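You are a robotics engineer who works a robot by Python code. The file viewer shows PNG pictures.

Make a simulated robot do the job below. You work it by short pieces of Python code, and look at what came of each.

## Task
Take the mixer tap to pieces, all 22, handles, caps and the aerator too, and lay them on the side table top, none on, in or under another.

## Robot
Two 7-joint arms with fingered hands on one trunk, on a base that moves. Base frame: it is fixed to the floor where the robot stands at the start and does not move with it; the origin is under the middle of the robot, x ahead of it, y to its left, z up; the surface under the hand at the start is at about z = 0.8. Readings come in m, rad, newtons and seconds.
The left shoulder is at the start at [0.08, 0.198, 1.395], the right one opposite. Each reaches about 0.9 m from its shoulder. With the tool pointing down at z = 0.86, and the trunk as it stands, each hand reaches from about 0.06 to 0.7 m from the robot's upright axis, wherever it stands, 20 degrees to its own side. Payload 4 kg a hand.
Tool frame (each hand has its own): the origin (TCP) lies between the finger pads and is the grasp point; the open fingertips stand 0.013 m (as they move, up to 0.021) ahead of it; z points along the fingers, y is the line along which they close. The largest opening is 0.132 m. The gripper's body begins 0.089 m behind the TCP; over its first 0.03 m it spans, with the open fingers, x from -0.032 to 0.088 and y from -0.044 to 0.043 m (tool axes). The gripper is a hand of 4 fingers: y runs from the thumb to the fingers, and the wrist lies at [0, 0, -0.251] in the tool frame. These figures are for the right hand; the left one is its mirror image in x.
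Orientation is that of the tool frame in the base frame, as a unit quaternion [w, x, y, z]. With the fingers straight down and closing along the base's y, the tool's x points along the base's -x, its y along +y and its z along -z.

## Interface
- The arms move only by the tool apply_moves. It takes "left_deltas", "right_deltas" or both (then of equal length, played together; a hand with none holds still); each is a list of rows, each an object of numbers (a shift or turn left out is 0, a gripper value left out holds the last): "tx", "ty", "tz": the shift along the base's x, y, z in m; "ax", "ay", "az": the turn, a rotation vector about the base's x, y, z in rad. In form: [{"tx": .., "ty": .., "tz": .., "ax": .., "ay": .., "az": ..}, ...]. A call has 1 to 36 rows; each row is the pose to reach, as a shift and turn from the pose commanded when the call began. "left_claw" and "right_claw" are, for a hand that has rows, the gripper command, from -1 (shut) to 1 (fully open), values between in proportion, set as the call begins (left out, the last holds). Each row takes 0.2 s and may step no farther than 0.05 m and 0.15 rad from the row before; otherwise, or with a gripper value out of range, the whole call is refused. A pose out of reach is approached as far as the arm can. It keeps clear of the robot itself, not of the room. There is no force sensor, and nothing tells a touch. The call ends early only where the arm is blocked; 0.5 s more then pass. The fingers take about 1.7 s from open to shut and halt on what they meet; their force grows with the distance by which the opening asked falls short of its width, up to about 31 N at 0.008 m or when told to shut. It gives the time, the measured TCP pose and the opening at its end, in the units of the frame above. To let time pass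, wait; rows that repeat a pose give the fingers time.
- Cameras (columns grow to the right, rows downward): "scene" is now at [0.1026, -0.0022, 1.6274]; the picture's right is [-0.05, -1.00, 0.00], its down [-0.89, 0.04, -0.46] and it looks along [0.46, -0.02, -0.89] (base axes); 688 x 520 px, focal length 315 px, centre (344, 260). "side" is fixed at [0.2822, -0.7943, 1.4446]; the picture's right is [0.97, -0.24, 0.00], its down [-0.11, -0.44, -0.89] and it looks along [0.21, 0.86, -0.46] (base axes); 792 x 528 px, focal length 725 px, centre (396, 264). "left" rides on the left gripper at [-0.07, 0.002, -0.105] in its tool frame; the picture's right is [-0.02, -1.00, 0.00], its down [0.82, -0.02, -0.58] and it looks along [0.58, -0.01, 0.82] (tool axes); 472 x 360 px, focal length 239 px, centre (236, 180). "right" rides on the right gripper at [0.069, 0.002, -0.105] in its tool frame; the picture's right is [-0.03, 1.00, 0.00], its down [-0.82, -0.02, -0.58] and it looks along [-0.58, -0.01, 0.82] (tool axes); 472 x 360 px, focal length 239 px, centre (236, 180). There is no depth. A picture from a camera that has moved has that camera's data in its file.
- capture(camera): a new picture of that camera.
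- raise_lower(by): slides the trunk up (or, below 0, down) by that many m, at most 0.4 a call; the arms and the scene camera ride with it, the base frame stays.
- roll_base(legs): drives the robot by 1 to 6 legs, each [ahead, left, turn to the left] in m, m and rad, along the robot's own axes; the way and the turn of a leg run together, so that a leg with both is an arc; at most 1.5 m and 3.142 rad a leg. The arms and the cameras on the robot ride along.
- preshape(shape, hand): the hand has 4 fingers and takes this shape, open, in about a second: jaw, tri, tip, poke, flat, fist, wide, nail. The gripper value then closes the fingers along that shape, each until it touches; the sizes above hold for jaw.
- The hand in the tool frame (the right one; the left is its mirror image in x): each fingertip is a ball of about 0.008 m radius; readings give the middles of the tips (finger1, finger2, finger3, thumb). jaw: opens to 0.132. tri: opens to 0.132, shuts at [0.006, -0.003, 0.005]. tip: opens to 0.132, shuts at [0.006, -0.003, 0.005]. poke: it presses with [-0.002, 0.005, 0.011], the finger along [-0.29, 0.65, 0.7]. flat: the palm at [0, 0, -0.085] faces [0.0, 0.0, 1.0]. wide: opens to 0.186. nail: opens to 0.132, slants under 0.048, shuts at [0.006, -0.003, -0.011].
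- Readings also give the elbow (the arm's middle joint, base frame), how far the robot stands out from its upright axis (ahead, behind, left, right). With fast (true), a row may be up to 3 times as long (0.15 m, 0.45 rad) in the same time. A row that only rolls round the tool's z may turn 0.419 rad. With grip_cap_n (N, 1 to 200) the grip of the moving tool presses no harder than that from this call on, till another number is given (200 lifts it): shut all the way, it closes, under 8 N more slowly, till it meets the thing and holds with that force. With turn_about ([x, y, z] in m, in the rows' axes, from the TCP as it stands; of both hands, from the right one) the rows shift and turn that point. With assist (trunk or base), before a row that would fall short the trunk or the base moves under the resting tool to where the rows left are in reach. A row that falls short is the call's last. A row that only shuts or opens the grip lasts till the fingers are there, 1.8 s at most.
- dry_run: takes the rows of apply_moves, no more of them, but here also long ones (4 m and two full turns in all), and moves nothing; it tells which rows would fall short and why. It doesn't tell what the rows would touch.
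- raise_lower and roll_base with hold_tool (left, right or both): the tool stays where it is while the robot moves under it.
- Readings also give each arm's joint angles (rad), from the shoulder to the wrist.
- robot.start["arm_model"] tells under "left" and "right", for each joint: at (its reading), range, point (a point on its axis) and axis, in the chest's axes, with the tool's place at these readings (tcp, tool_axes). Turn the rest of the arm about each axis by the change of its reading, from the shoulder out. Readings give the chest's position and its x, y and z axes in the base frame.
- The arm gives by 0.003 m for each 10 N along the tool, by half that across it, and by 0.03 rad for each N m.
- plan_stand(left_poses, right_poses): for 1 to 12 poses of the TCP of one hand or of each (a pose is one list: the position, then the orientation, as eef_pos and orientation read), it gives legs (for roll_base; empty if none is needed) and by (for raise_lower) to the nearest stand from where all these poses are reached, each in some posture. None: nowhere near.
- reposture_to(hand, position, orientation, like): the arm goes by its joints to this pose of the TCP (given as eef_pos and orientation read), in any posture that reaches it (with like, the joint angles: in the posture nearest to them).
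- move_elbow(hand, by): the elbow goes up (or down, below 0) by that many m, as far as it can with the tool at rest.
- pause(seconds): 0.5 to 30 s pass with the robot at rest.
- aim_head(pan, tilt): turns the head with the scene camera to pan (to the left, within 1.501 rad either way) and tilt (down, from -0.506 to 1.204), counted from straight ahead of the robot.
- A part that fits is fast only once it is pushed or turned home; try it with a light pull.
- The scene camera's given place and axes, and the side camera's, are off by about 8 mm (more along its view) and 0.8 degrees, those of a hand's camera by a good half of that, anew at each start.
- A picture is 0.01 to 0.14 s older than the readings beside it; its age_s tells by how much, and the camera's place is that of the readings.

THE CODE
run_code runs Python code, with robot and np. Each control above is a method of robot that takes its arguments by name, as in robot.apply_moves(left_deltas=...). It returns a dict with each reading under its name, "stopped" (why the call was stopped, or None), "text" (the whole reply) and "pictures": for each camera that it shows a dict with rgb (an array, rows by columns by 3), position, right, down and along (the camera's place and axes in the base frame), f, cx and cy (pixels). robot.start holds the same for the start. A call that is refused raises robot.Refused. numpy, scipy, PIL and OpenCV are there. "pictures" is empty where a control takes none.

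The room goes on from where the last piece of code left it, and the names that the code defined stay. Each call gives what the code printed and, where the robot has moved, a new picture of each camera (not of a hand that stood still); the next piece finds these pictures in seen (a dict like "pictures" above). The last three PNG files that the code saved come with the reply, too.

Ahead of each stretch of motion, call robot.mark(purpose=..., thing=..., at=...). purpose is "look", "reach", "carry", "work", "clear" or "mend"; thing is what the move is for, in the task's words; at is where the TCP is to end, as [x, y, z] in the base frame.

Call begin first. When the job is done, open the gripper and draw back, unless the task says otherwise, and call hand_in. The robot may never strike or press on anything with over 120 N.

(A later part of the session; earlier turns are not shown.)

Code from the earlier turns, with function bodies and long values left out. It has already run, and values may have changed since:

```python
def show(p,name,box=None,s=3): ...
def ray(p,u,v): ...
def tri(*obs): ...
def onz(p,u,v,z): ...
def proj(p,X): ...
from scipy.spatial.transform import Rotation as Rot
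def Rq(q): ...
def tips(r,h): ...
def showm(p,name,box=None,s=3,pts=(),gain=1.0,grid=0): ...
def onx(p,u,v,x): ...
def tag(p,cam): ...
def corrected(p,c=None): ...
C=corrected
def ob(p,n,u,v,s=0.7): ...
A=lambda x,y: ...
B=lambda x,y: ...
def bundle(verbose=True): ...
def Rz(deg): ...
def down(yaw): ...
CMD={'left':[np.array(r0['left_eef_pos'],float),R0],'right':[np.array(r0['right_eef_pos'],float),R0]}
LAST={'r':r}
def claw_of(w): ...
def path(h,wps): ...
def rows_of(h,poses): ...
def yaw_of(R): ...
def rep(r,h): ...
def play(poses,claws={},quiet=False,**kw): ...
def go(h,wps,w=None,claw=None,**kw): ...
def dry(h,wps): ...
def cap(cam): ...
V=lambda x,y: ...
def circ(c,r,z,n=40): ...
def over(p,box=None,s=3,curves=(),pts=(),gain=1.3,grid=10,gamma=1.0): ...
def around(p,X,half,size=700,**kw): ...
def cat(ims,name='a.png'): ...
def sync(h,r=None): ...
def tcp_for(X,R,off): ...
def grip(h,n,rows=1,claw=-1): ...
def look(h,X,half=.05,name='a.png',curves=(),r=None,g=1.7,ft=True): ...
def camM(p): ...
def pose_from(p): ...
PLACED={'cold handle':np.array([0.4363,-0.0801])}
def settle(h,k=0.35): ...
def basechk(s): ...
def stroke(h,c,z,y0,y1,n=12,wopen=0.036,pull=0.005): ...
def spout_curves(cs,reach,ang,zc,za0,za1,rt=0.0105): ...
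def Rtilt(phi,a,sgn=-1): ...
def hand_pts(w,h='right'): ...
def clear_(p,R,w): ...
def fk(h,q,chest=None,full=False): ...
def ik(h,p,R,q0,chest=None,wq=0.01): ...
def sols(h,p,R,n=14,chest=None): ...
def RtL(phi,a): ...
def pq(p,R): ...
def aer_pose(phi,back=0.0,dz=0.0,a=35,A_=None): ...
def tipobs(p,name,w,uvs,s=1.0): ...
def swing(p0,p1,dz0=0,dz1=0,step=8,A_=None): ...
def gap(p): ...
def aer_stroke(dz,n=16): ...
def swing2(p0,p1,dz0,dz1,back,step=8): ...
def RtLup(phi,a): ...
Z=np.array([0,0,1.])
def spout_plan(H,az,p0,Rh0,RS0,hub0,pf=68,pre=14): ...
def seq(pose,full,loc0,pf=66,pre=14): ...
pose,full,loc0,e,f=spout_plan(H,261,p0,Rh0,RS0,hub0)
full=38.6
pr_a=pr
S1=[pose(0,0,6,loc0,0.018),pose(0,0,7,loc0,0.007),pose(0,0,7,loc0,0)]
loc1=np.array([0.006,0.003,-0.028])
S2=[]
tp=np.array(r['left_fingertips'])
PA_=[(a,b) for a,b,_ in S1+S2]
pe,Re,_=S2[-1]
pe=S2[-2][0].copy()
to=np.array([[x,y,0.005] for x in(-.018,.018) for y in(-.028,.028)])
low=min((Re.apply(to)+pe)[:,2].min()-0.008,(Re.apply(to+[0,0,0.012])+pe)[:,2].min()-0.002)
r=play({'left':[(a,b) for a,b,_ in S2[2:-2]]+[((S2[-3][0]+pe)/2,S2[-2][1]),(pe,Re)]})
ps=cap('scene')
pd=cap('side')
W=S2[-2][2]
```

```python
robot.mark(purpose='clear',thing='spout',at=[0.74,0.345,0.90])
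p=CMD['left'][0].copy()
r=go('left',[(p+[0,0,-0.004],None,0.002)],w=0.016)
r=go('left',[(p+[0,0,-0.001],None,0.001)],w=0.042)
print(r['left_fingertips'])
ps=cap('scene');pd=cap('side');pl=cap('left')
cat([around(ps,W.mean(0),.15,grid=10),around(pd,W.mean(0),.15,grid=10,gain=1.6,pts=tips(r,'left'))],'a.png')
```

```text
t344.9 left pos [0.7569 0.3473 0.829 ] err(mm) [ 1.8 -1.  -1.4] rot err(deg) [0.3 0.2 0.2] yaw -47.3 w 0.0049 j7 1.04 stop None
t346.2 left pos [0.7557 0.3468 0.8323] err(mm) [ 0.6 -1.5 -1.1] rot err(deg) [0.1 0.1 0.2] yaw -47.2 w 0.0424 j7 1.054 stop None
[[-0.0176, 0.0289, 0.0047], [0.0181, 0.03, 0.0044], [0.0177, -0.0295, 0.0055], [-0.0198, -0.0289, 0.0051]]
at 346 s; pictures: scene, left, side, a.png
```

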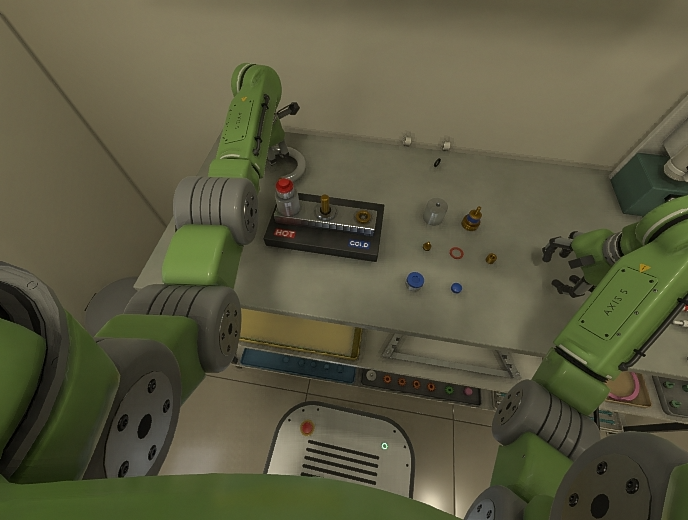

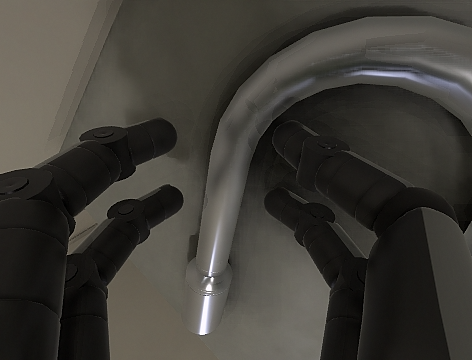

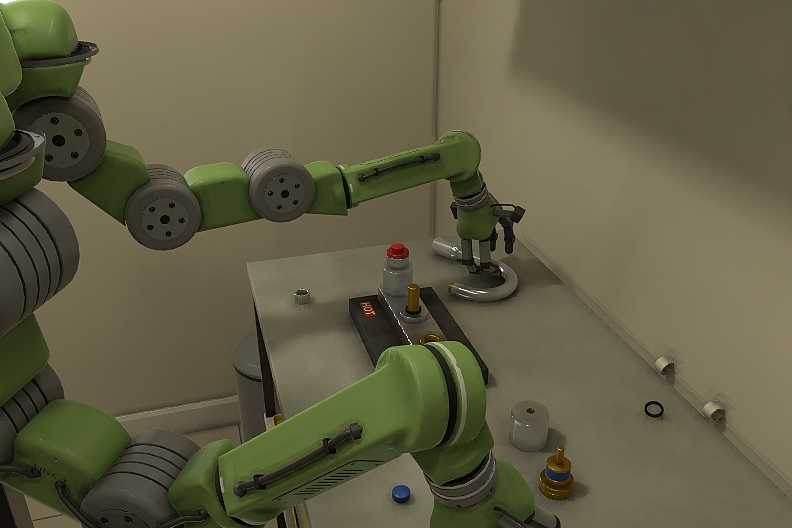

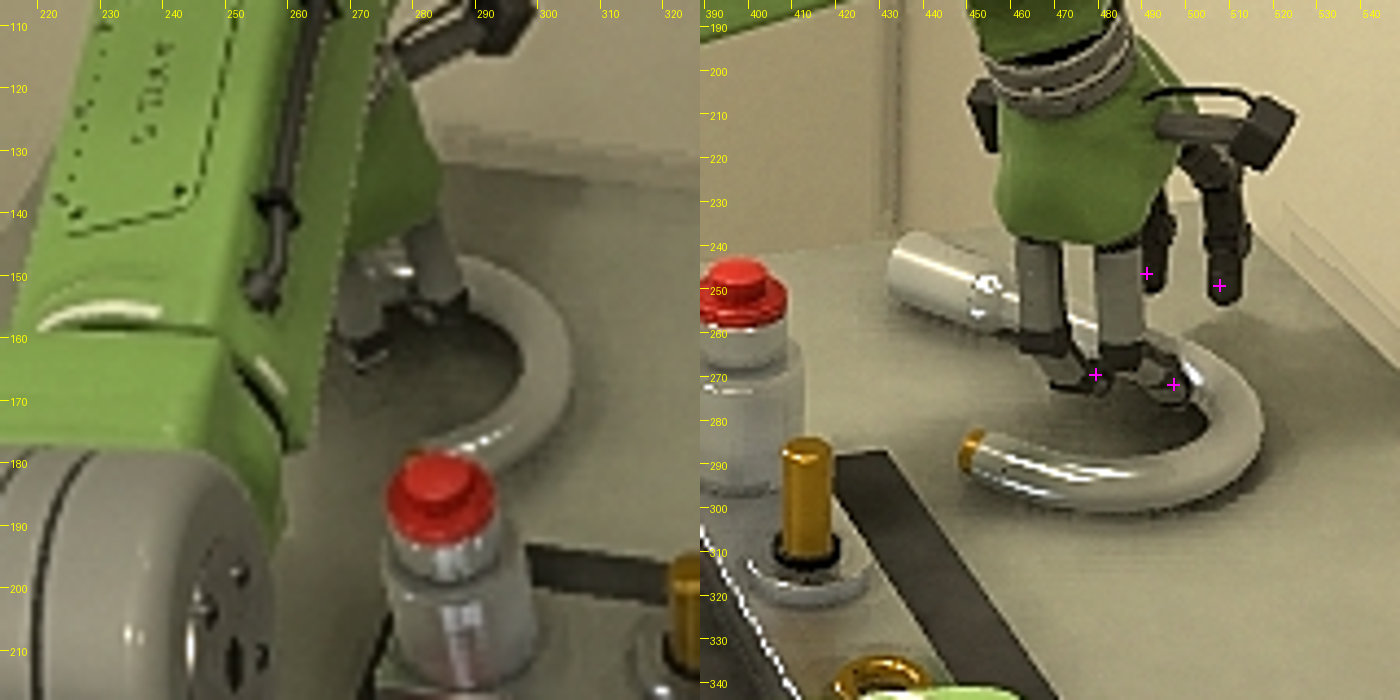

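```python
PLACED['spout']=(0.72,0.36) if isinstance(PLACED,dict) else None
print(r['chest position'],r['right_joint angles'],r['right_eef_pos'],r['left_joint angles'])
def sleeve(c,az=92.7,rad=0.012,L=0.017,n=28):
    ax=np.array([np.cos(np.radians(az)),np.sin(np.radians(az)),0]);u=np.cross(ax,Z)
    t=np.linspace(0,2*np.pi,n,endpoint=False)
    return [np.array(c)+s*ax*L/2+rad*(np.outer(np.cos(t),u)+np.outer(np.sin(t),Z)) for s in(-1,1)]
s1=np.array([0.893,-0.020,0.812]);s2=np.array([0.899,-0.132,0.811])
ims=[]
for s in (s1,s2):
    ims.append([around(p_,s,.03,size=450,curves=sleeve(s),grid=5,gain=1.5) for p_ in (ps,pd,pr_a)])
cat(ims[0],'a.png');cat(ims[1],'b.png')
```

```text
[0.0001, -0.0002, 1.1772] [0.461, -0.264, 1.178, 1.323, 2.346, 2.47, -1.772] [0.5012, -0.362, 0.8649] [0.166, 0.714, 0.693, 0.29, 0.304, -1.501, 1.054]
at 346 s; pictures: a.png, b.png
```

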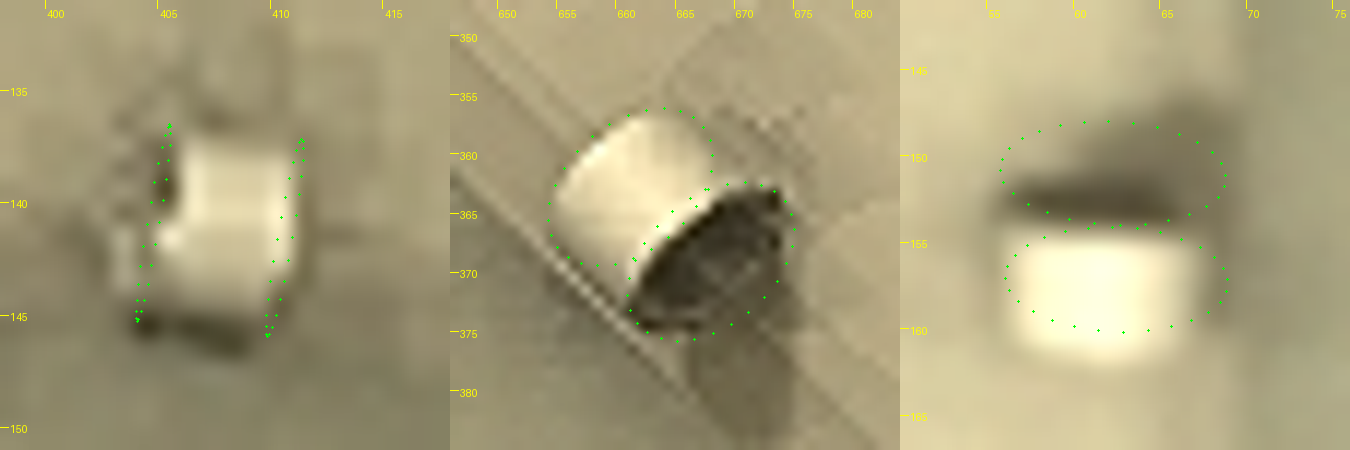

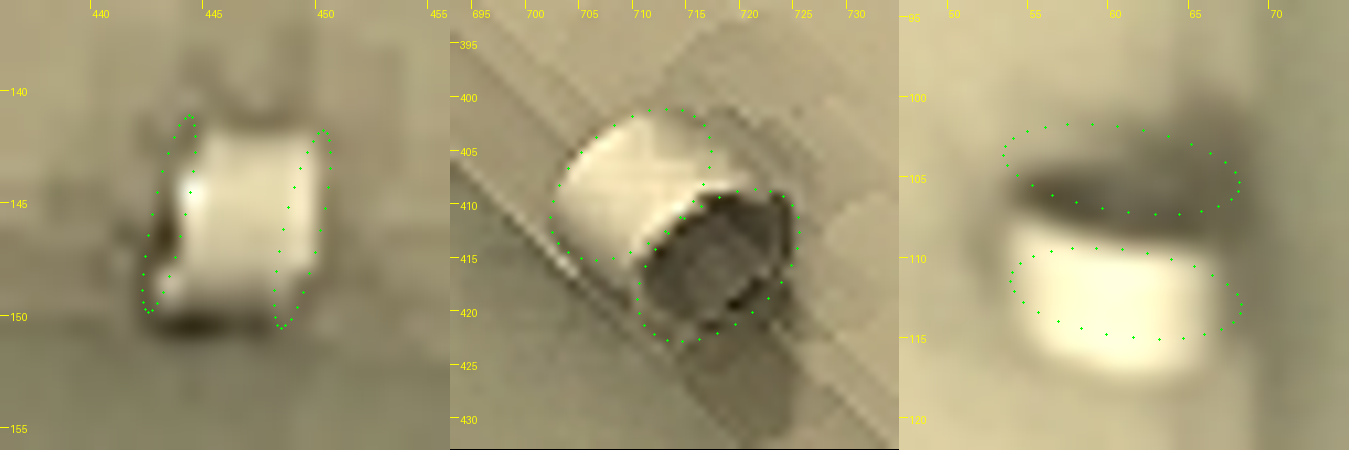

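```python
qr=np.array(r['right_joint angles']);ch=np.array(r['chest position'])
RA=Rtilt(190,-4,+1);pA=np.array([0.78,-0.20,1.04])
PR=path('right',[(CMD['right'][0]+[0.03,0.01,0.06],Rot.from_rotvec([0,-0.25,0])*Rz(8)*CMD['right'][1],0.03,0.14),(pA,RA,0.03,0.14)])
q=qr.copy()
for pp,RR in PR:
    q,ep,er=ik('right',pp,RR,q,ch);P=fk('right',q,ch,True)[2];print(np.round(pp,2),np.round(q,2),round(ep,4),round(er,3),np.round(P[3],2),np.round(P[5],2))
qA=q.copy()
ch2=ch-[0,0,0.04]
RB=Rtilt(184,20,+1);pB=tcp_for(s1+[-0.10,-0.005,0.11],RB,[-0.018,0,0.005])
qB,ep,er=ik('right',pB,RB,np.r_[qA[:4],0.2,-0.6,1.3],ch2);print('B',np.round(pB,3),np.round(qB,2),ep,er)
for t in np.linspace(0,1,9):
    pp,RR=fk('right',qA+(qB-qA)*t,ch2);print('   ',np.round(pp,3),np.round(RR[:,2],2),np.round(RR[:,0],2))
for s in (s1,s2):
    R=Rtilt(182.7,18,+1);pp=tcp_for(s+[-0.010,0,0.003],R,[-0.018,0,0.005])
    q2,ep,er=ik('right',pp,R,qB,ch2);P=fk('right',q2,ch2,True)[2]
    print(np.round(q2,2),round(ep,4),round(er,3),np.round(P[3:6],3).tolist())
PL=path('left',[(CMD['left'][0]+[-0.008,-0.003,0.05],None,0.025),([0.66,0.38,1.0],Rtilt(195,50,-1),0.02,0.08)])
n=max(len(PL),len(PR));PL+=[PL[-1]]*(n-len(PL));PR+=[PR[-1]]*(n-len(PR))
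print(n,robot.dry_run(left_deltas=rows_of('left',PL),right_deltas=rows_of('right',PR))['text'])
```

```text
[ 0.51 -0.36  0.88] [ 0.46 -0.25  1.16  1.37  2.42  2.42 -1.76] 0.0 0.0 [ 0.18 -0.25  0.94] [ 0.41 -0.36  1.11]
[ 0.52 -0.35  0.9 ] [ 0.47 -0.24  1.14  1.43  2.51  2.38 -1.76] 0.0 0.0 [ 0.18 -0.25  0.94] [ 0.4  -0.36  1.12]
[ 0.53 -0.35  0.92] [ 0.48 -0.22  1.12  1.47  2.6   2.33 -1.75] 0.0 0.0 [ 0.18 -0.25  0.94] [ 0.39 -0.36  1.13]
[ 0.55 -0.34  0.94] [ 0.42 -0.21  1.06  1.54  2.66  2.17 -1.7 ] 0.0 0.0 [ 0.18 -0.25  0.93] [ 0.39 -0.34  1.13]
[ 0.58 -0.32  0.95] [ 0.36 -0.2   1.01  1.59  2.72  2.01 -1.66] 0.0 0.0 [ 0.18 -0.24  0.92] [ 0.4  -0.32  1.12]
[ 0.6  -0.31  0.96] [ 0.31 -0.19  0.95  1.63  2.77  1.85 -1.63] 0.0 0.0 [ 0.18 -0.23  0.92] [ 0.41 -0.3   1.12]
[ 0.62 -0.3   0.97] [ 0.26 -0.17  0.9   1.64  2.82  1.68 -1.62] 0.0 0.0 [ 0.18 -0.23  0.91] [ 0.41 -0.29  1.11]
[ 0.64 -0.28  0.98] [ 0.22 -0.11  0.79  1.68  2.86  1.53 -1.63] 0.0 0.0 [ 0.19 -0.22  0.9 ] [ 0.42 -0.28  1.09]
[ 0.67 -0.27  0.99] [ 0.18  0.26  0.12  2.06  2.86  1.5  -1.68] 0.0001 0.001 [ 0.21 -0.22  0.87] [ 0.43 -0.26  1.08]
[ 0.69 -0.26  1.  ] [ 0.13  0.44 -0.21  2.18  2.86  1.36 -1.68] 0.0023 0.035 [ 0.22 -0.22  0.87] [ 0.45 -0.25  1.07]
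[ 0.71 -0.24  1.01] [ 0.08  0.46 -0.21  2.11  2.86  1.19 -1.68] 0.0047 0.074 [ 0.23 -0.21  0.87] [ 0.47 -0.23  1.07]
[ 0.73 -0.23  1.02] [ 0.03  0.48 -0.21  2.03  2.86  1.02 -1.67] 0.0072 0.116 [ 0.23 -0.2   0.88] [ 0.49 -0.21  1.06]
[ 0.76 -0.21  1.03] [-0.01  0.51 -0.21  1.94  2.86  0.83 -1.65] 0.0094 0.158 [ 0.24 -0.2   0.88] [ 0.51 -0.2   1.04]
[ 0.78 -0.2   1.04] [-0.04  0.55 -0.21  1.82  2.86  0.61 -1.61] 0.0114 0.2 [ 0.25 -0.19  0.89] [ 0.53 -0.18  1.03]
B [ 0.794 -0.025  0.941] [-0.32  0.75 -0.21  1.61  0.02 -1.12  2.13] 3.2714009331291387e-06 5.356424520297531e-05
    [ 0.779 -0.189  1.001] [ 1.   -0.03  0.06] [-0.06 -0.01  1.  ]
    [ 0.775 -0.192  1.06 ] [ 0.95 -0.1   0.28] [-0.28 -0.04  0.96]
    [ 0.763 -0.157  1.113] [ 0.88 -0.03  0.47] [-0.47 -0.05  0.88]
    [ 0.751 -0.095  1.14 ] [0.82 0.15 0.56] [-0.55 -0.07  0.83]
    [ 0.748 -0.025  1.131] [0.79 0.36 0.5 ] [-0.51 -0.09  0.86]
    [0.755 0.03  1.09 ] [0.8  0.51 0.32] [-0.35 -0.04  0.94]
    [0.771 0.051 1.03 ] [0.85 0.52 0.06] [-0.1   0.06  0.99]
    [0.787 0.031 0.973] [ 0.91  0.36 -0.19] [0.16 0.1  0.98]
    [ 0.794 -0.025  0.941] [ 0.94  0.07 -0.34] [0.34 0.02 0.94]
[-0.29  1.05 -0.28  0.76 -0.58 -0.42  2.41] 0.0 0.0 [[0.354, -0.117, 0.959], [0.446, -0.09, 0.919], [0.645, -0.031, 0.911]]
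[-0.1   0.97 -0.31  0.95 -0.03 -0.42  1.81] 0.0 0.0 [[0.346, -0.173, 0.933], [0.445, -0.163, 0.901], [0.651, -0.143, 0.91]]
17 right hand would fall short: row 10, 11, 12, 13, 14, 15, 16, 17 (row 10: joint 3, 5 at its end (1 is at the shoulder); short by 0.018 m and 0.105 rad; another posture of the arm reaches the last pose; with assist the robot looks for a place from which the rows are in reach)
left fingertips at the last pose, as now bent (base frame): [[0.67, 0.412, 1.007], [0.643, 0.406, 0.984], [0.658, 0.349, 0.984], [0.686, 0.356, 1.008]]
right fingertips at the last pose, as now bent (base frame): [[0.787, -0.225, 1.058], [0.79, -0.224, 1.022], [0.78, -0.173, 1.022], [0.778, -0.174, 1.058]]
at 346 s; pictures: scene, side
```

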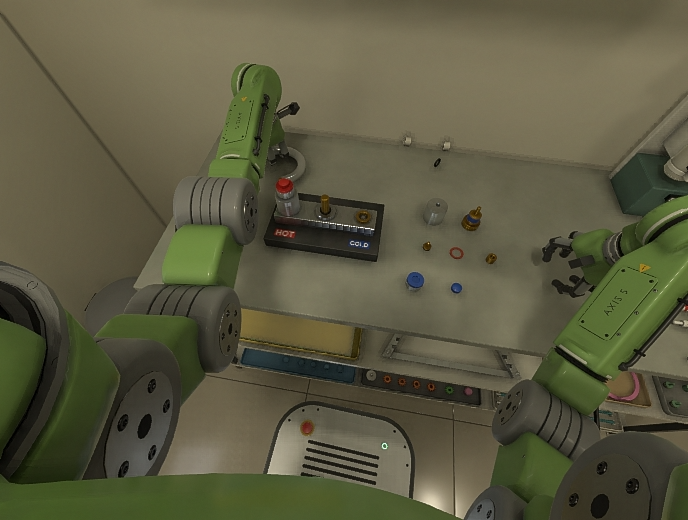

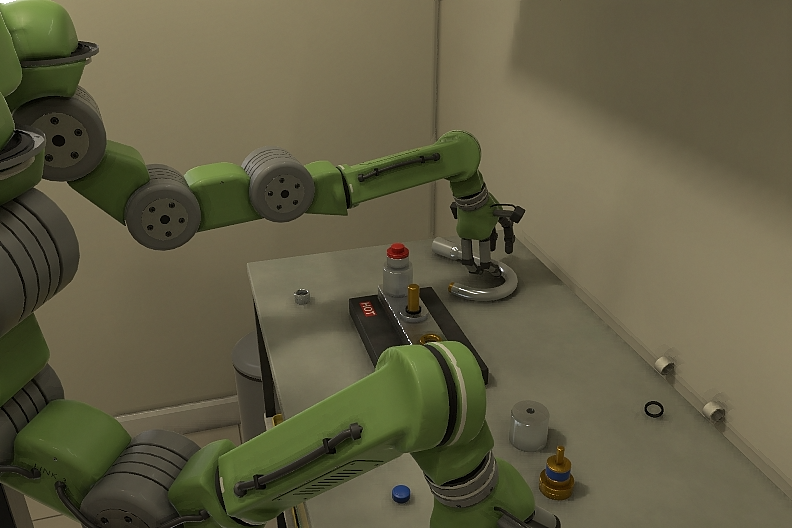

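```python
def jpath(h,qa,qb,ch,n):
    out=[]
    for t in np.linspace(0,1,n+1)[1:]:
        pp,RR=fk(h,qa+(qb-qa)*t,ch);out.append((pp,Rot.from_matrix(RR)))
    return out
RA=Rtilt(172,6,+1);pA=np.array([0.83,-0.27,1.02])
qA,ep,er=ik('right',pA,RA,np.array([0.1,-0.2,1.2,0.7,2.0,0.5,-1.0]),ch);print(np.round(qA,2),ep,er,np.round(fk('right',qA,ch,True)[2][3:6],2).tolist())
PR=path('right',[(CMD['right'][0]+[0.04,0.0,0.055],Rot.from_rotvec([0,-0.25,0])*Rz(4)*CMD['right'][1],0.03,0.14),(pA,RA,0.03,0.14)])
q=qr.copy()
for pp,RR in PR:
    q,ep,er=ik('right',pp,RR,q,ch);P=fk('right',q,ch,True)[2];print(np.round(pp,2),np.round(q,2),round(ep,4),round(er,3),np.round(P[3],2),np.round(P[5],2))
RB=Rtilt(186,14,+1);pB=np.array([0.82,-0.03,0.93])
qB,ep,er=ik('right',pB,RB,np.array([-0.2,0,1.1,0.6,0.3,-0.6,1.3]),ch2);print('B',np.round(qB,2),ep,er,np.round(fk('right',qB,ch2,True)[2][3:6],2).tolist())
for pp,RR in jpath('right',q,qB,ch2,8): print('   ',np.round(pp,3),np.round(RR.apply([0,0,1]),2),np.round(RR.apply([1,0,0]),2))
PL=path('left',[(CMD['left'][0]+[-0.008,-0.003,0.05],None,0.025),([0.66,0.38,1.0],Rtilt(195,50,-1),0.02,0.08)])
n=max(len(PL),len(PR));PL+=[PL[-1]]*(n-len(PL));PR+=[PR[-1]]*(n-len(PR))
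print(n,robot.dry_run(left_deltas=rows_of('left',PL),right_deltas=rows_of('right',PR))['text'])
```

```text
[ 0.07  0.18  1.17  0.46  2.84  0.4  -1.48] 7.880041206354678e-06 0.00014234682228246337 [[0.28, -0.21, 1.01], [0.38, -0.22, 1.0], [0.58, -0.24, 1.05]]
[ 0.52 -0.36  0.88] [ 0.46 -0.23  1.14  1.37  2.43  2.41 -1.73] 0.0 0.0 [ 0.18 -0.25  0.94] [ 0.41 -0.36  1.11]
[ 0.53 -0.36  0.9 ] [ 0.47 -0.21  1.11  1.41  2.51  2.35 -1.7 ] 0.0 0.0 [ 0.18 -0.25  0.94] [ 0.4  -0.37  1.12]
[ 0.54 -0.36  0.92] [ 0.48 -0.18  1.08  1.46  2.61  2.28 -1.67] 0.0 0.0 [ 0.19 -0.26  0.94] [ 0.4  -0.37  1.13]
[ 0.57 -0.35  0.93] [ 0.41 -0.15  1.03  1.48  2.62  2.15 -1.63] 0.0 0.0 [ 0.19 -0.25  0.93] [ 0.41 -0.35  1.13]
[ 0.59 -0.34  0.94] [ 0.35 -0.11  0.99  1.49  2.63  2.02 -1.59] 0.0 0.0 [ 0.2  -0.24  0.93] [ 0.43 -0.33  1.12]
[ 0.62 -0.34  0.95] [ 0.29 -0.08  0.95  1.49  2.64  1.88 -1.57] 0.0 0.0 [ 0.21 -0.24  0.93] [ 0.44 -0.31  1.12]
[ 0.65 -0.33  0.96] [ 0.24 -0.04  0.9   1.48  2.66  1.74 -1.56] 0.0 0.0 [ 0.22 -0.23  0.93] [ 0.45 -0.29  1.11]
[ 0.67 -0.32  0.97] [ 0.2   0.    0.85  1.46  2.67  1.59 -1.55] 0.0 0.0 [ 0.22 -0.23  0.93] [ 0.47 -0.28  1.11]
[ 0.7  -0.31  0.97] [ 0.16  0.05  0.8   1.43  2.68  1.45 -1.54] 0.0 0.0 [ 0.23 -0.22  0.93] [ 0.48 -0.27  1.1 ]
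[ 0.73 -0.3   0.98] [ 0.13  0.1   0.75  1.39  2.7   1.3  -1.54] 0.0 0.0 [ 0.24 -0.22  0.93] [ 0.5  -0.26  1.09]
[ 0.75 -0.29  0.99] [ 0.11  0.16  0.69  1.34  2.73  1.14 -1.55] 0.0 0.0 [ 0.25 -0.22  0.93] [ 0.52 -0.25  1.08]
[ 0.78 -0.29  1.  ] [ 0.09  0.23  0.63  1.28  2.76  0.98 -1.56] 0.0 0.0 [ 0.26 -0.22  0.93] [ 0.54 -0.24  1.07]
[ 0.8  -0.28  1.01] [ 0.08  0.3   0.57  1.21  2.8   0.82 -1.59] 0.0 0.0 [ 0.28 -0.21  0.94] [ 0.56 -0.24  1.06]
[ 0.83 -0.27  1.02] [ 0.07  0.39  0.51  1.13  2.85  0.65 -1.63] 0.0 0.0 [ 0.29 -0.21  0.94] [ 0.58 -0.24  1.05]
B [-0.28  0.28  0.92  0.62 -0.18 -0.61  2.07] 5.935235848857859e-06 9.164169621169669e-05 [[0.28, -0.14, 0.95], [0.38, -0.11, 0.94], [0.58, -0.06, 0.99]]
    [ 0.83  -0.274  1.018] [ 0.97 -0.24  0.06] [-0.06 -0.02  1.  ]
    [ 0.828 -0.247  1.059] [ 0.95 -0.22  0.23] [-0.23 -0.01  0.97]
    [ 0.827 -0.193  1.085] [ 0.94 -0.1   0.34] [-0.34 -0.01  0.94]
    [ 0.826 -0.126  1.086] [0.93 0.08 0.35] [-0.35 -0.03  0.94]
    [ 0.826 -0.064  1.06 ] [0.94 0.23 0.25] [-0.25 -0.03  0.97]
    [ 0.826 -0.023  1.014] [0.95 0.31 0.08] [-0.08 -0.    1.  ]
    [ 0.824 -0.012  0.965] [ 0.96  0.26 -0.11] [0.11 0.03 0.99]
    [ 0.82 -0.03  0.93] [ 0.96  0.1  -0.24] [0.24 0.03 0.97]
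17 every row is in reach
left fingertips at the last pose, as now bent (base frame): [[0.67, 0.412, 1.007], [0.643, 0.406, 0.984], [0.658, 0.349, 0.984], [0.686, 0.356, 1.008]]
right fingertips at the last pose, as now bent (base frame): [[0.832, -0.296, 1.037], [0.828, -0.296, 1.001], [0.836, -0.244, 1.001], [0.839, -0.245, 1.037]]
at 346 s; pictures: scene, side
```

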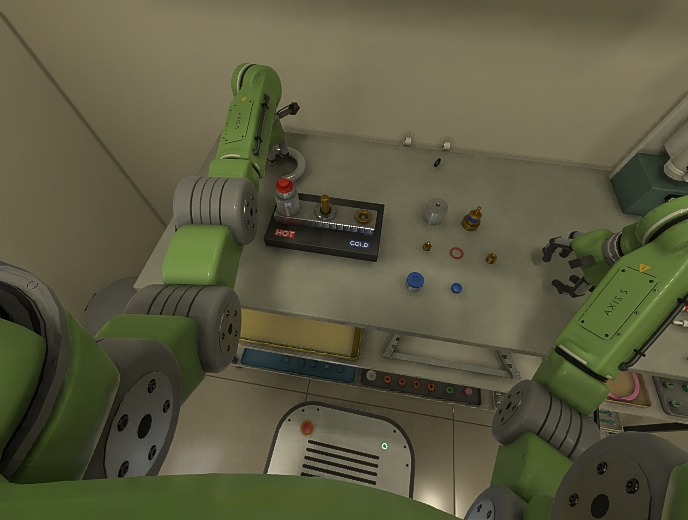

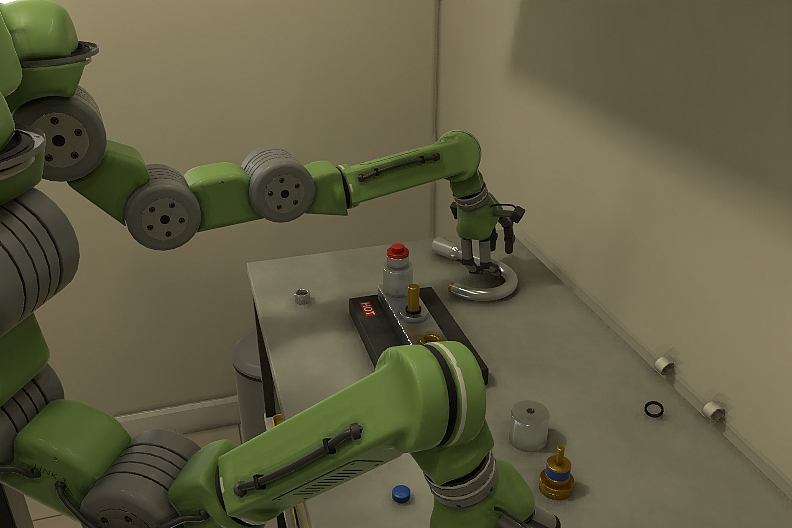

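```python
robot.mark(purpose='mend',thing='spout sleeve that strayed to the wall',at=[0.872,-0.021,0.833])
r=play({'left':PL,'right':PR},{'right':claw_of(0.034)})
print(r['right_joint angles'],r['right_elbow'],r['left_elbow'],r['chest position'])
if not r['stopped']:
    r=robot.raise_lower(by=float(1.135-r['chest position'][2]));LAST['r']=r;sync('left');sync('right')
    print(r['text'])
    q=np.array(r['right_joint angles']);ch2=np.array(r['chest position'])
    qB,ep,er=ik('right',pB,RB,np.array([-0.25,0.1,1.15,0.5,0.0,-0.6,1.8]),ch2);print('B',np.round(qB,2),ep,er,np.round(fk('right',qB,ch2,True)[2][3:6],2).tolist())
    for pp,RR in jpath('right',q,qB,ch2,8): print('   ',np.round(pp,3),np.round(RR.apply([0,0,1]),2),np.round(RR.apply([1,0,0]),2))
```

```text
t350.0 left pos [0.659  0.3797 1.0008] err(mm) [-1.  -0.3  0.8] rot err(deg) [-0.   0.5  0.3] yaw 15.2 w 0.0426 j7 2.073 stop None
t350.0 right pos [ 0.8264 -0.2681  1.0198] err(mm) [-3.6  1.9 -0.2] rot err(deg) [0.1 0.1 0.2] yaw 171.5 w 0.0342 j7 -1.648 stop None
[0.08, 0.377, 0.497, 1.169, 2.862, 0.672, -1.648] [0.2859, -0.216, 0.9422] [0.2418, 0.2519, 1.0557] [-0.0001, 0.0002, 1.1772]
t: 351.2
left_eef_pos: [0.6605, 0.3785, 0.9591]
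left_orientation: [0.335, -0.125, 0.933, 0.046]
left_gripper_width: 0.0426
left_shape: jaw
left_fingertips: [[-0.0176, 0.0289, 0.0047], [0.0186, 0.0288, 0.0056], [0.0177, -0.0295, 0.0055], [-0.0198, -0.0289, 0.0051]]
left_joint angles: [0.309, 0.052, 1.599, 0.499, 0.569, -1.754, 2.072]
left_elbow: [0.2357, 0.2496, 1.0181]
right_eef_pos: [0.8278, -0.2681, 0.9795]
right_orientation: [0.045, 0.741, -0.05, 0.669]
right_gripper_width: 0.0342
right_shape: jaw
right_fingertips: [[0.0181, 0.0251, 0.0048], [-0.0182, 0.0254, 0.0049], [-0.0177, -0.0249, 0.0053], [0.0178, -0.0248, 0.0048]]
right_joint angles: [0.08, 0.379, 0.492, 1.173, 2.861, 0.672, -1.646]
right_elbow: [0.2901, -0.2143, 0.9013]
trunk travel left (down, up): [-0.545, 0.295]
robot x, y, heading: [-0.0046, -0.0002, 0.006]
stands out: [0.853, 0.275, 0.437, 0.329]
chest position: [-0.0008, 0.0001, 1.1355]
chest axes: [[1.0, 0.0039, -0.0026], [-0.0039, 1.0, -0.0003], [0.0026, 0.0003, 1.0]]
head pan, tilt: [0.199, 1.002]
B [-0.28  0.27  1.01  0.5  -0.22 -0.57  2.08] 3.0100974069954173e-06 3.934913100939824e-05 [[0.28, -0.14, 0.96], [0.38, -0.11, 0.95], [0.58, -0.06, 0.99]]
    [ 0.825 -0.28   1.018] [ 0.97 -0.25  0.05] [-0.06 -0.03  1.  ]
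    [ 0.825 -0.255  1.057] [ 0.95 -0.24  0.22] [-0.23 -0.01  0.97]
    [ 0.825 -0.202  1.084] [ 0.93 -0.12  0.33] [-0.34 -0.01  0.94]
    [ 0.826 -0.135  1.086] [0.94 0.05 0.35] [-0.35 -0.03  0.94]
    [ 0.828 -0.072  1.061] [0.94 0.21 0.25] [-0.25 -0.03  0.97]
    [ 0.828 -0.029  1.015] [0.95 0.29 0.08] [-0.08 -0.01  1.  ]
    [ 0.825 -0.015  0.965] [ 0.96  0.25 -0.11] [0.11 0.03 0.99]
    [ 0.82 -0.03  0.93] [ 0.96  0.1  -0.24] [0.24 0.03 0.97]
at 351 s; pictures: scene, right, left, side
```

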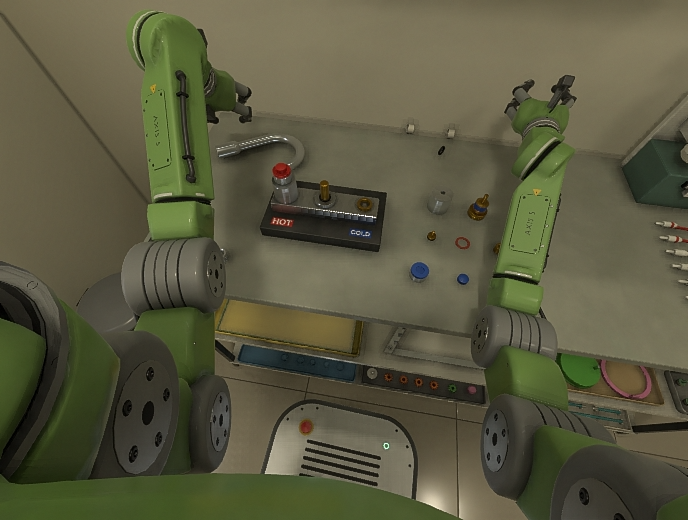

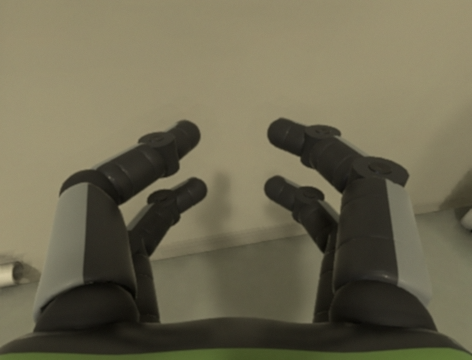

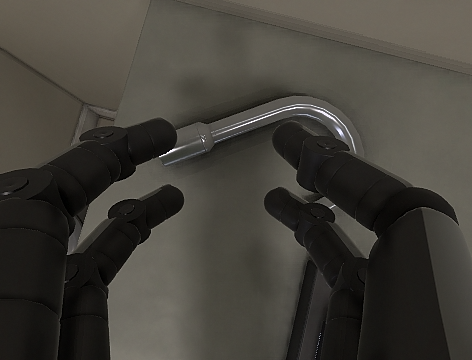

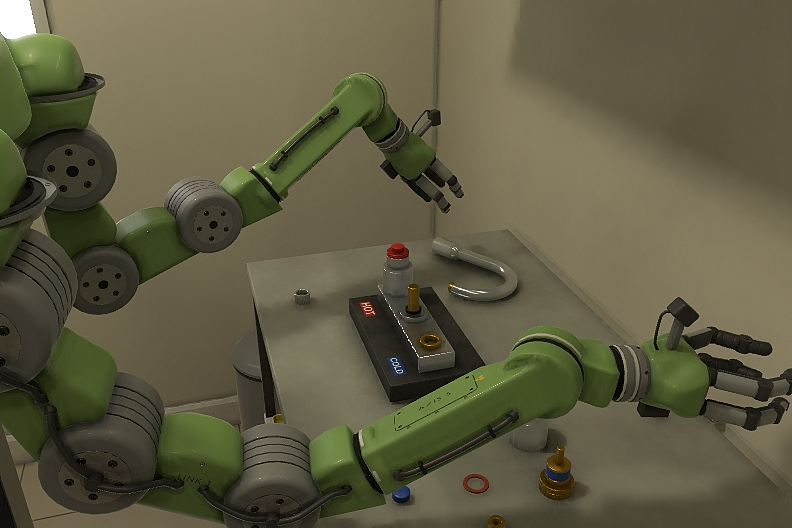

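```python
v=pq(pB,RB)
try:
    r=robot.reposture_to(hand='right',position=v[:3],orientation=v[3:],like=[float(x) for x in qB]);LAST['r']=r;sync('left');sync('right')
    print(r['text'])
except robot.Refused as ex: print('refused',ex)
pr=cap('right');pd=cap('side');ps=cap('scene')
cat([around(pr,s1,.05,curves=sleeve(s1,rad=.0115),pts=tips(r,'right')),around(pd,s1+[-.03,0,.04],.1,curves=sleeve(s1,rad=.0115),pts=tips(r,'right'),gain=1.5)],'a.png')
```

```text
t: 355.3
left_eef_pos: [0.6583, 0.3796, 0.9574]
left_orientation: [0.335, -0.124, 0.933, 0.046]
left_gripper_width: 0.0426
left_shape: jaw
left_fingertips: [[-0.0176, 0.0289, 0.0047], [0.0186, 0.0288, 0.0056], [0.0177, -0.0295, 0.0055], [-0.0198, -0.0289, 0.0051]]
left_joint angles: [0.309, 0.024, 1.501, 0.625, 0.571, -1.756, 2.073]
left_elbow: [0.2419, 0.2509, 1.016]
right_eef_pos: [0.8212, -0.0287, 0.9291]
right_orientation: [-0.032, 0.788, 0.042, 0.614]
right_gripper_width: 0.0341
right_shape: jaw
right_fingertips: [[0.0181, 0.0251, 0.0048], [-0.0182, 0.0254, 0.0049], [-0.0177, -0.0249, 0.0053], [0.0178, -0.0248, 0.0048]]
right_joint angles: [-0.272, 0.278, 0.853, 0.681, -0.194, -0.593, 2.066]
right_elbow: [0.2819, -0.1407, 0.955]
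trunk travel left (down, up): [-0.545, 0.295]
robot x, y, heading: [-0.0046, -0.0002, 0.006]
stands out: [0.849, 0.275, 0.438, 0.28]
chest position: [-0.0002, 0.0016, 1.1557]
chest axes: [[1.0, 0.0039, -0.0031], [-0.0039, 1.0, -0.0008], [0.0031, 0.0008, 1.0]]
head pan, tilt: [0.199, 1.002]
at 355 s; pictures: scene, right, side, a.png
```

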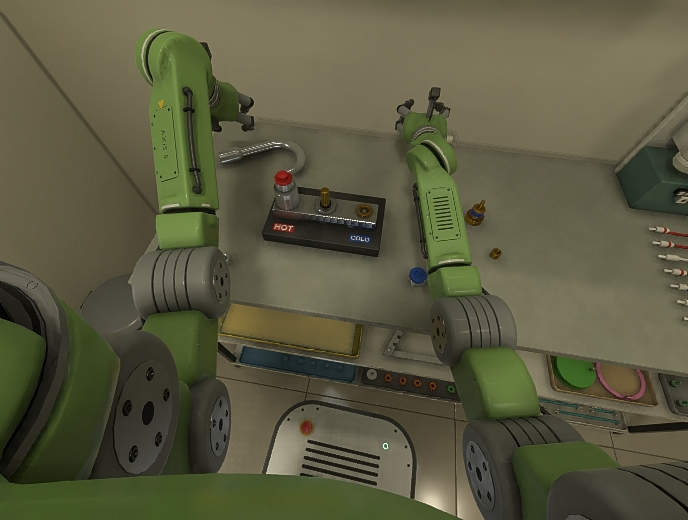

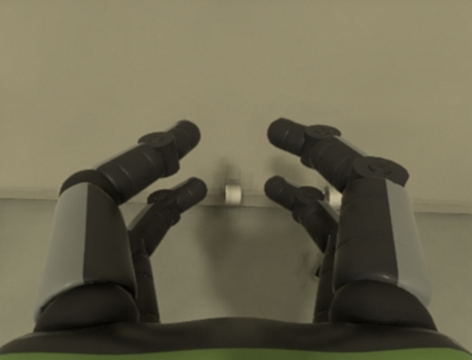

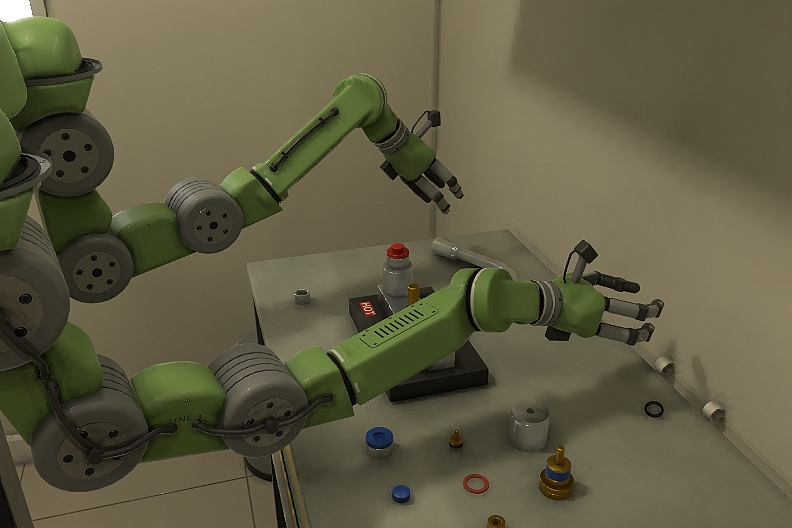

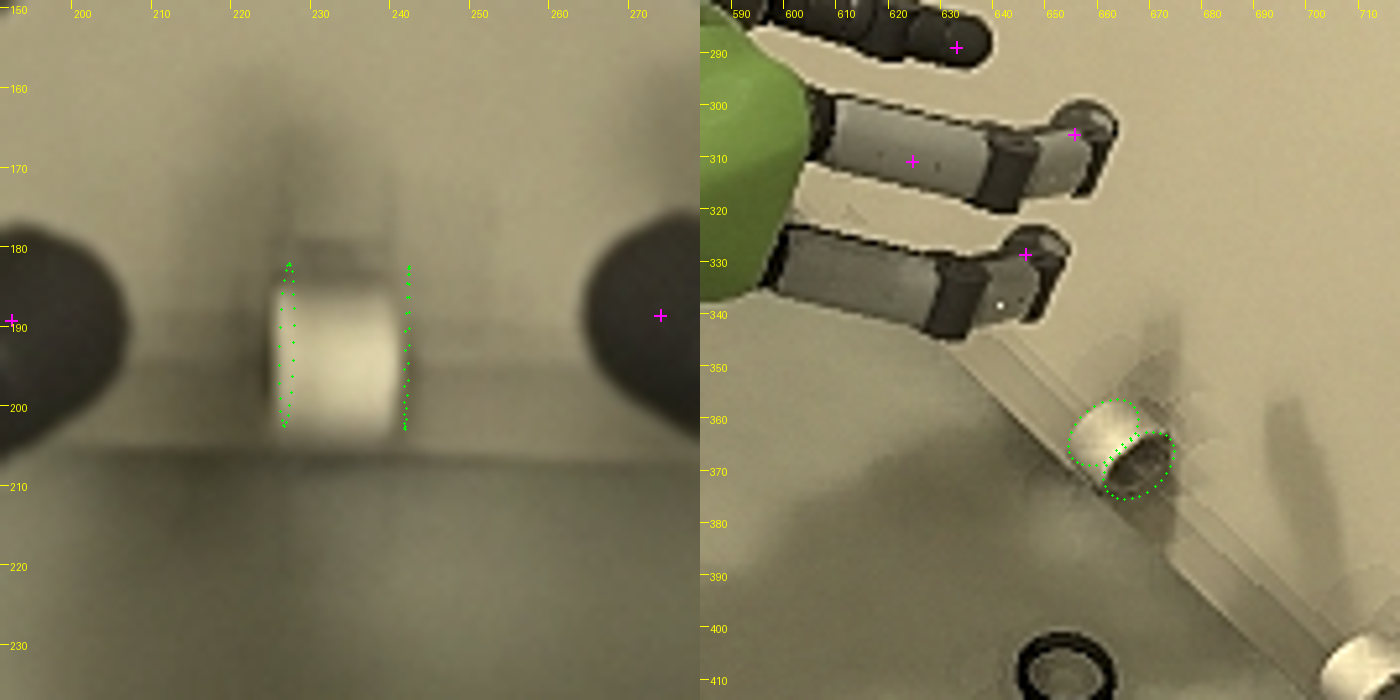

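```python
prB=pr
RS_=Rtilt(182.7,18,+1);LOW=np.array([-0.018,0,0.005])
s1=np.array([0.892,-0.018,0.810])
pN=tcp_for(s1+[-0.030,-0.001,0.016],RS_,LOW)
PR=path('right',[(pN,RS_,0.02)])
t=robot.dry_run(right_deltas=rows_of('right',PR))['text'];print(t)
if t.startswith('every'):
    r=play({'right':PR});print(r['right_joint angles'],r['right_elbow'],r['chest position'])
    pr=cap('right');pd=cap('side')
    cat([around(pr,s1,.04,curves=sleeve(s1,rad=.0115),pts=tips(r,'right')),around(pd,s1+[-.01,0,.01],.055,curves=sleeve(s1,rad=.0115),pts=tips(r,'right'),gain=1.5)],'a.png')
```

```text
every row is in reach
right fingertips at the last pose, as now bent (base frame): [[0.873, -0.045, 0.861], [0.862, -0.045, 0.827], [0.86, 0.005, 0.827], [0.871, 0.005, 0.861]]
t357.5 right pos [ 0.8622 -0.0205  0.8461] err(mm) [-0.6 -1.5  1.4] rot err(deg) [ 0.2 -0.  -0.3] yaw -178.3 w 0.0341 j7 2.417 stop None
[-0.291, 0.651, 0.382, 0.518, -0.578, -0.442, 2.417] [0.3301, -0.1199, 0.9675] [-0.0002, 0.0017, 1.1557]
at 358 s; pictures: scene, right, side, a.png
```

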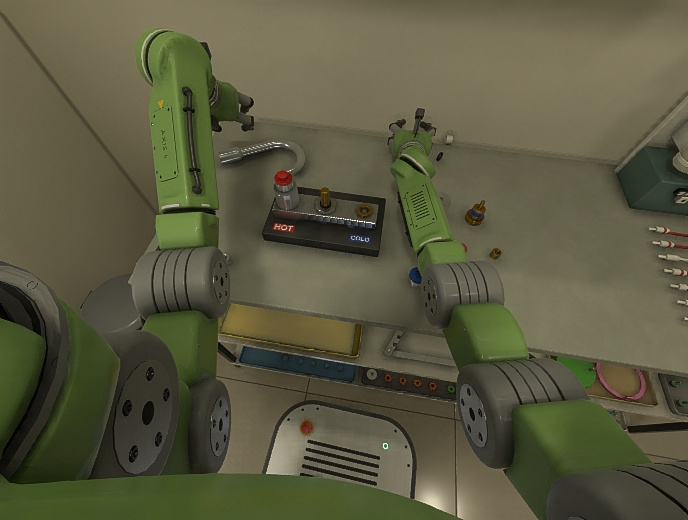

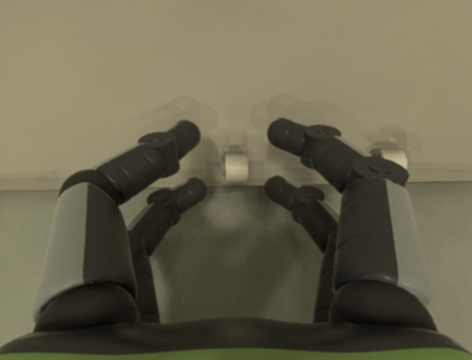

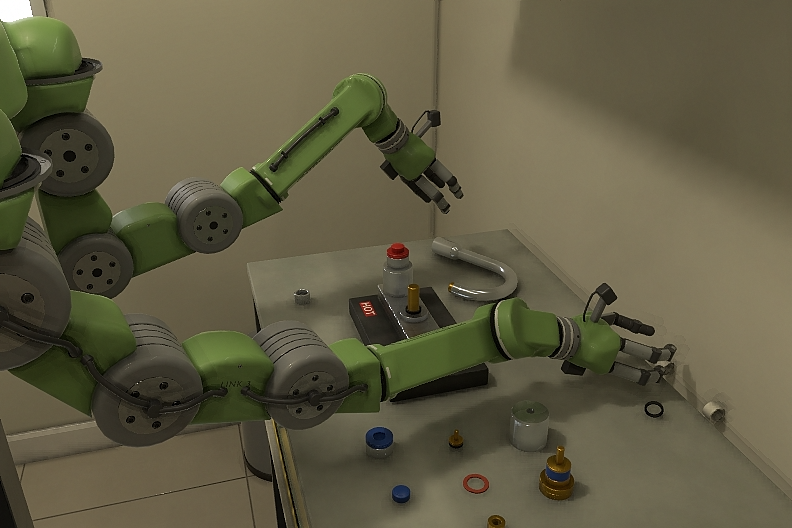

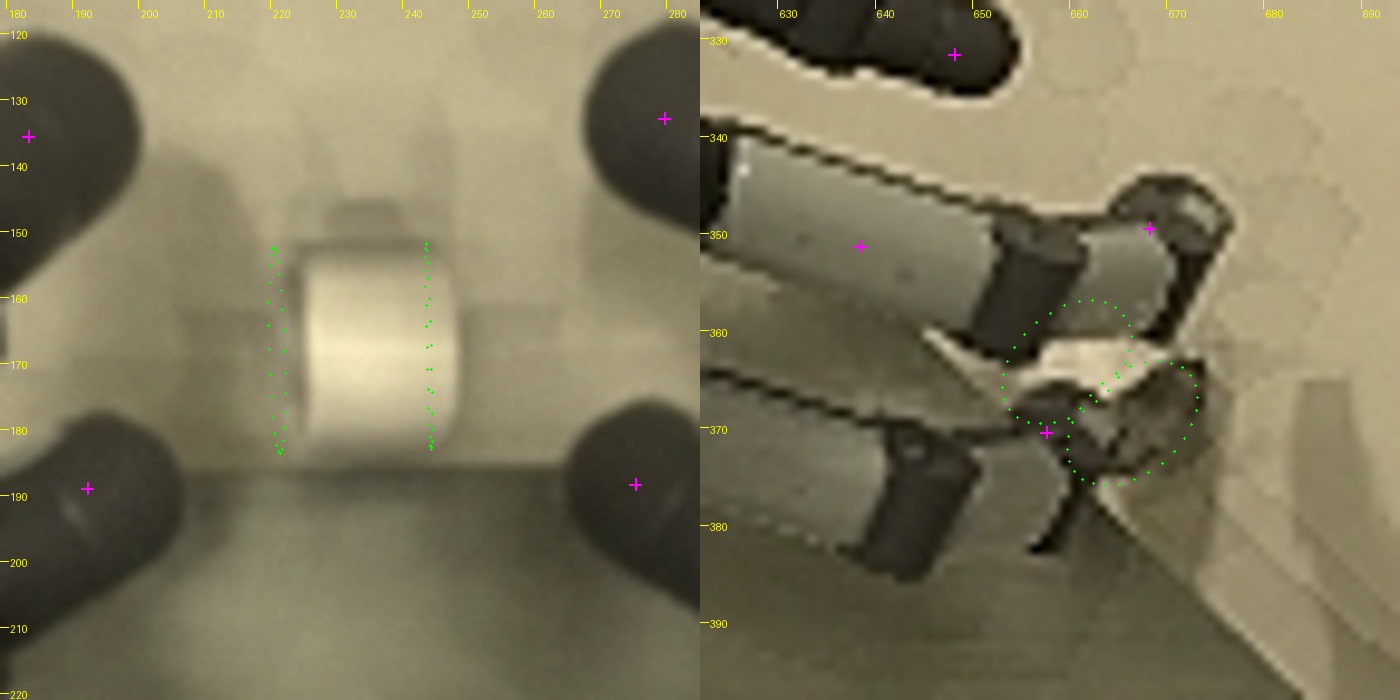

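```python
prN=pr
c=C(pr)
for z in (0.8075,0.81,0.812): print(z,np.round(onz(c,236.3,168,z),4))
print('edge',np.round(onz(c,236,185.8,0.80),4),np.round(onz(c,30,189.8,0.80),4),np.round(onz(c,450,180.5,0.80),4))
cB=C(prB);print('B',np.round(onz(cB,232.8,193.5,0.81),4),'edge',np.round(onz(cB,233,206.3,0.80),4))
print(np.round(tips(r,'right'),4))
Rr=Rq(r['right_orientation']);p=np.array(r['right_eef_pos'])
blk=[Rr.apply([x,y,z])+p for x in(-.032,-.047) for y in(.015,) for z in(-.10,-.135)]
ps=cap('scene')
cat([around(pd,p+Rr.apply([0,0,-.12]),.16,pts=blk,gain=1.5),over(pr,(330,120,450,220),6,gain=1.3)],'a.png')
cat([around(ps,s2,.035,gain=1.5,grid=5),over(pr,(200,135,272,207),700/72,gain=1.3,grid=5)],'b.png')
g=pr['rgb'].astype(float).mean(2)
print(np.round(g[146:192,232:241].mean(1)).astype(int).tolist())
print(np.round(g[146:192,252:258].mean(1)).astype(int).tolist())
```

```text
0.8075 [ 0.8939 -0.0207  0.8075]
0.81 [ 0.8919 -0.0208  0.81  ]
0.812 [ 0.8902 -0.0209  0.812 ]
edge [ 0.8828 -0.0207  0.8   ] [0.8765 0.1367 0.8   ] [ 0.8901 -0.1792  0.8   ]
B [ 0.893  -0.0179  0.81  ] edge [ 0.8824 -0.0189  0.8   ]
[[ 0.8734 -0.0452  0.8617]
 [ 0.8623 -0.0458  0.8272]
 [ 0.8607  0.0044  0.8277]
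 [ 0.8712  0.0046  0.8616]]
[96, 96, 97, 98, 95, 89, 86, 94, 103, 112, 121, 129, 134, 136, 139, 144, 147, 150, 154, 157, 163, 169, 169, 165, 163, 161, 160, 154, 150, 144, 139, 134, 128, 120, 108, 98, 88, 79, 70, 63, 54, 56, 61, 63, 68, 76]
[122, 122, 123, 122, 122, 120, 119, 118, 117, 117, 116, 117, 118, 117, 113, 106, 105, 106, 106, 107, 107, 108, 109, 107, 106, 106, 106, 105, 104, 103, 103, 103, 101, 99, 95, 94, 95, 96, 91, 71, 55, 54, 55, 56, 57, 57]
at 358 s; pictures: a.png, b.png
```

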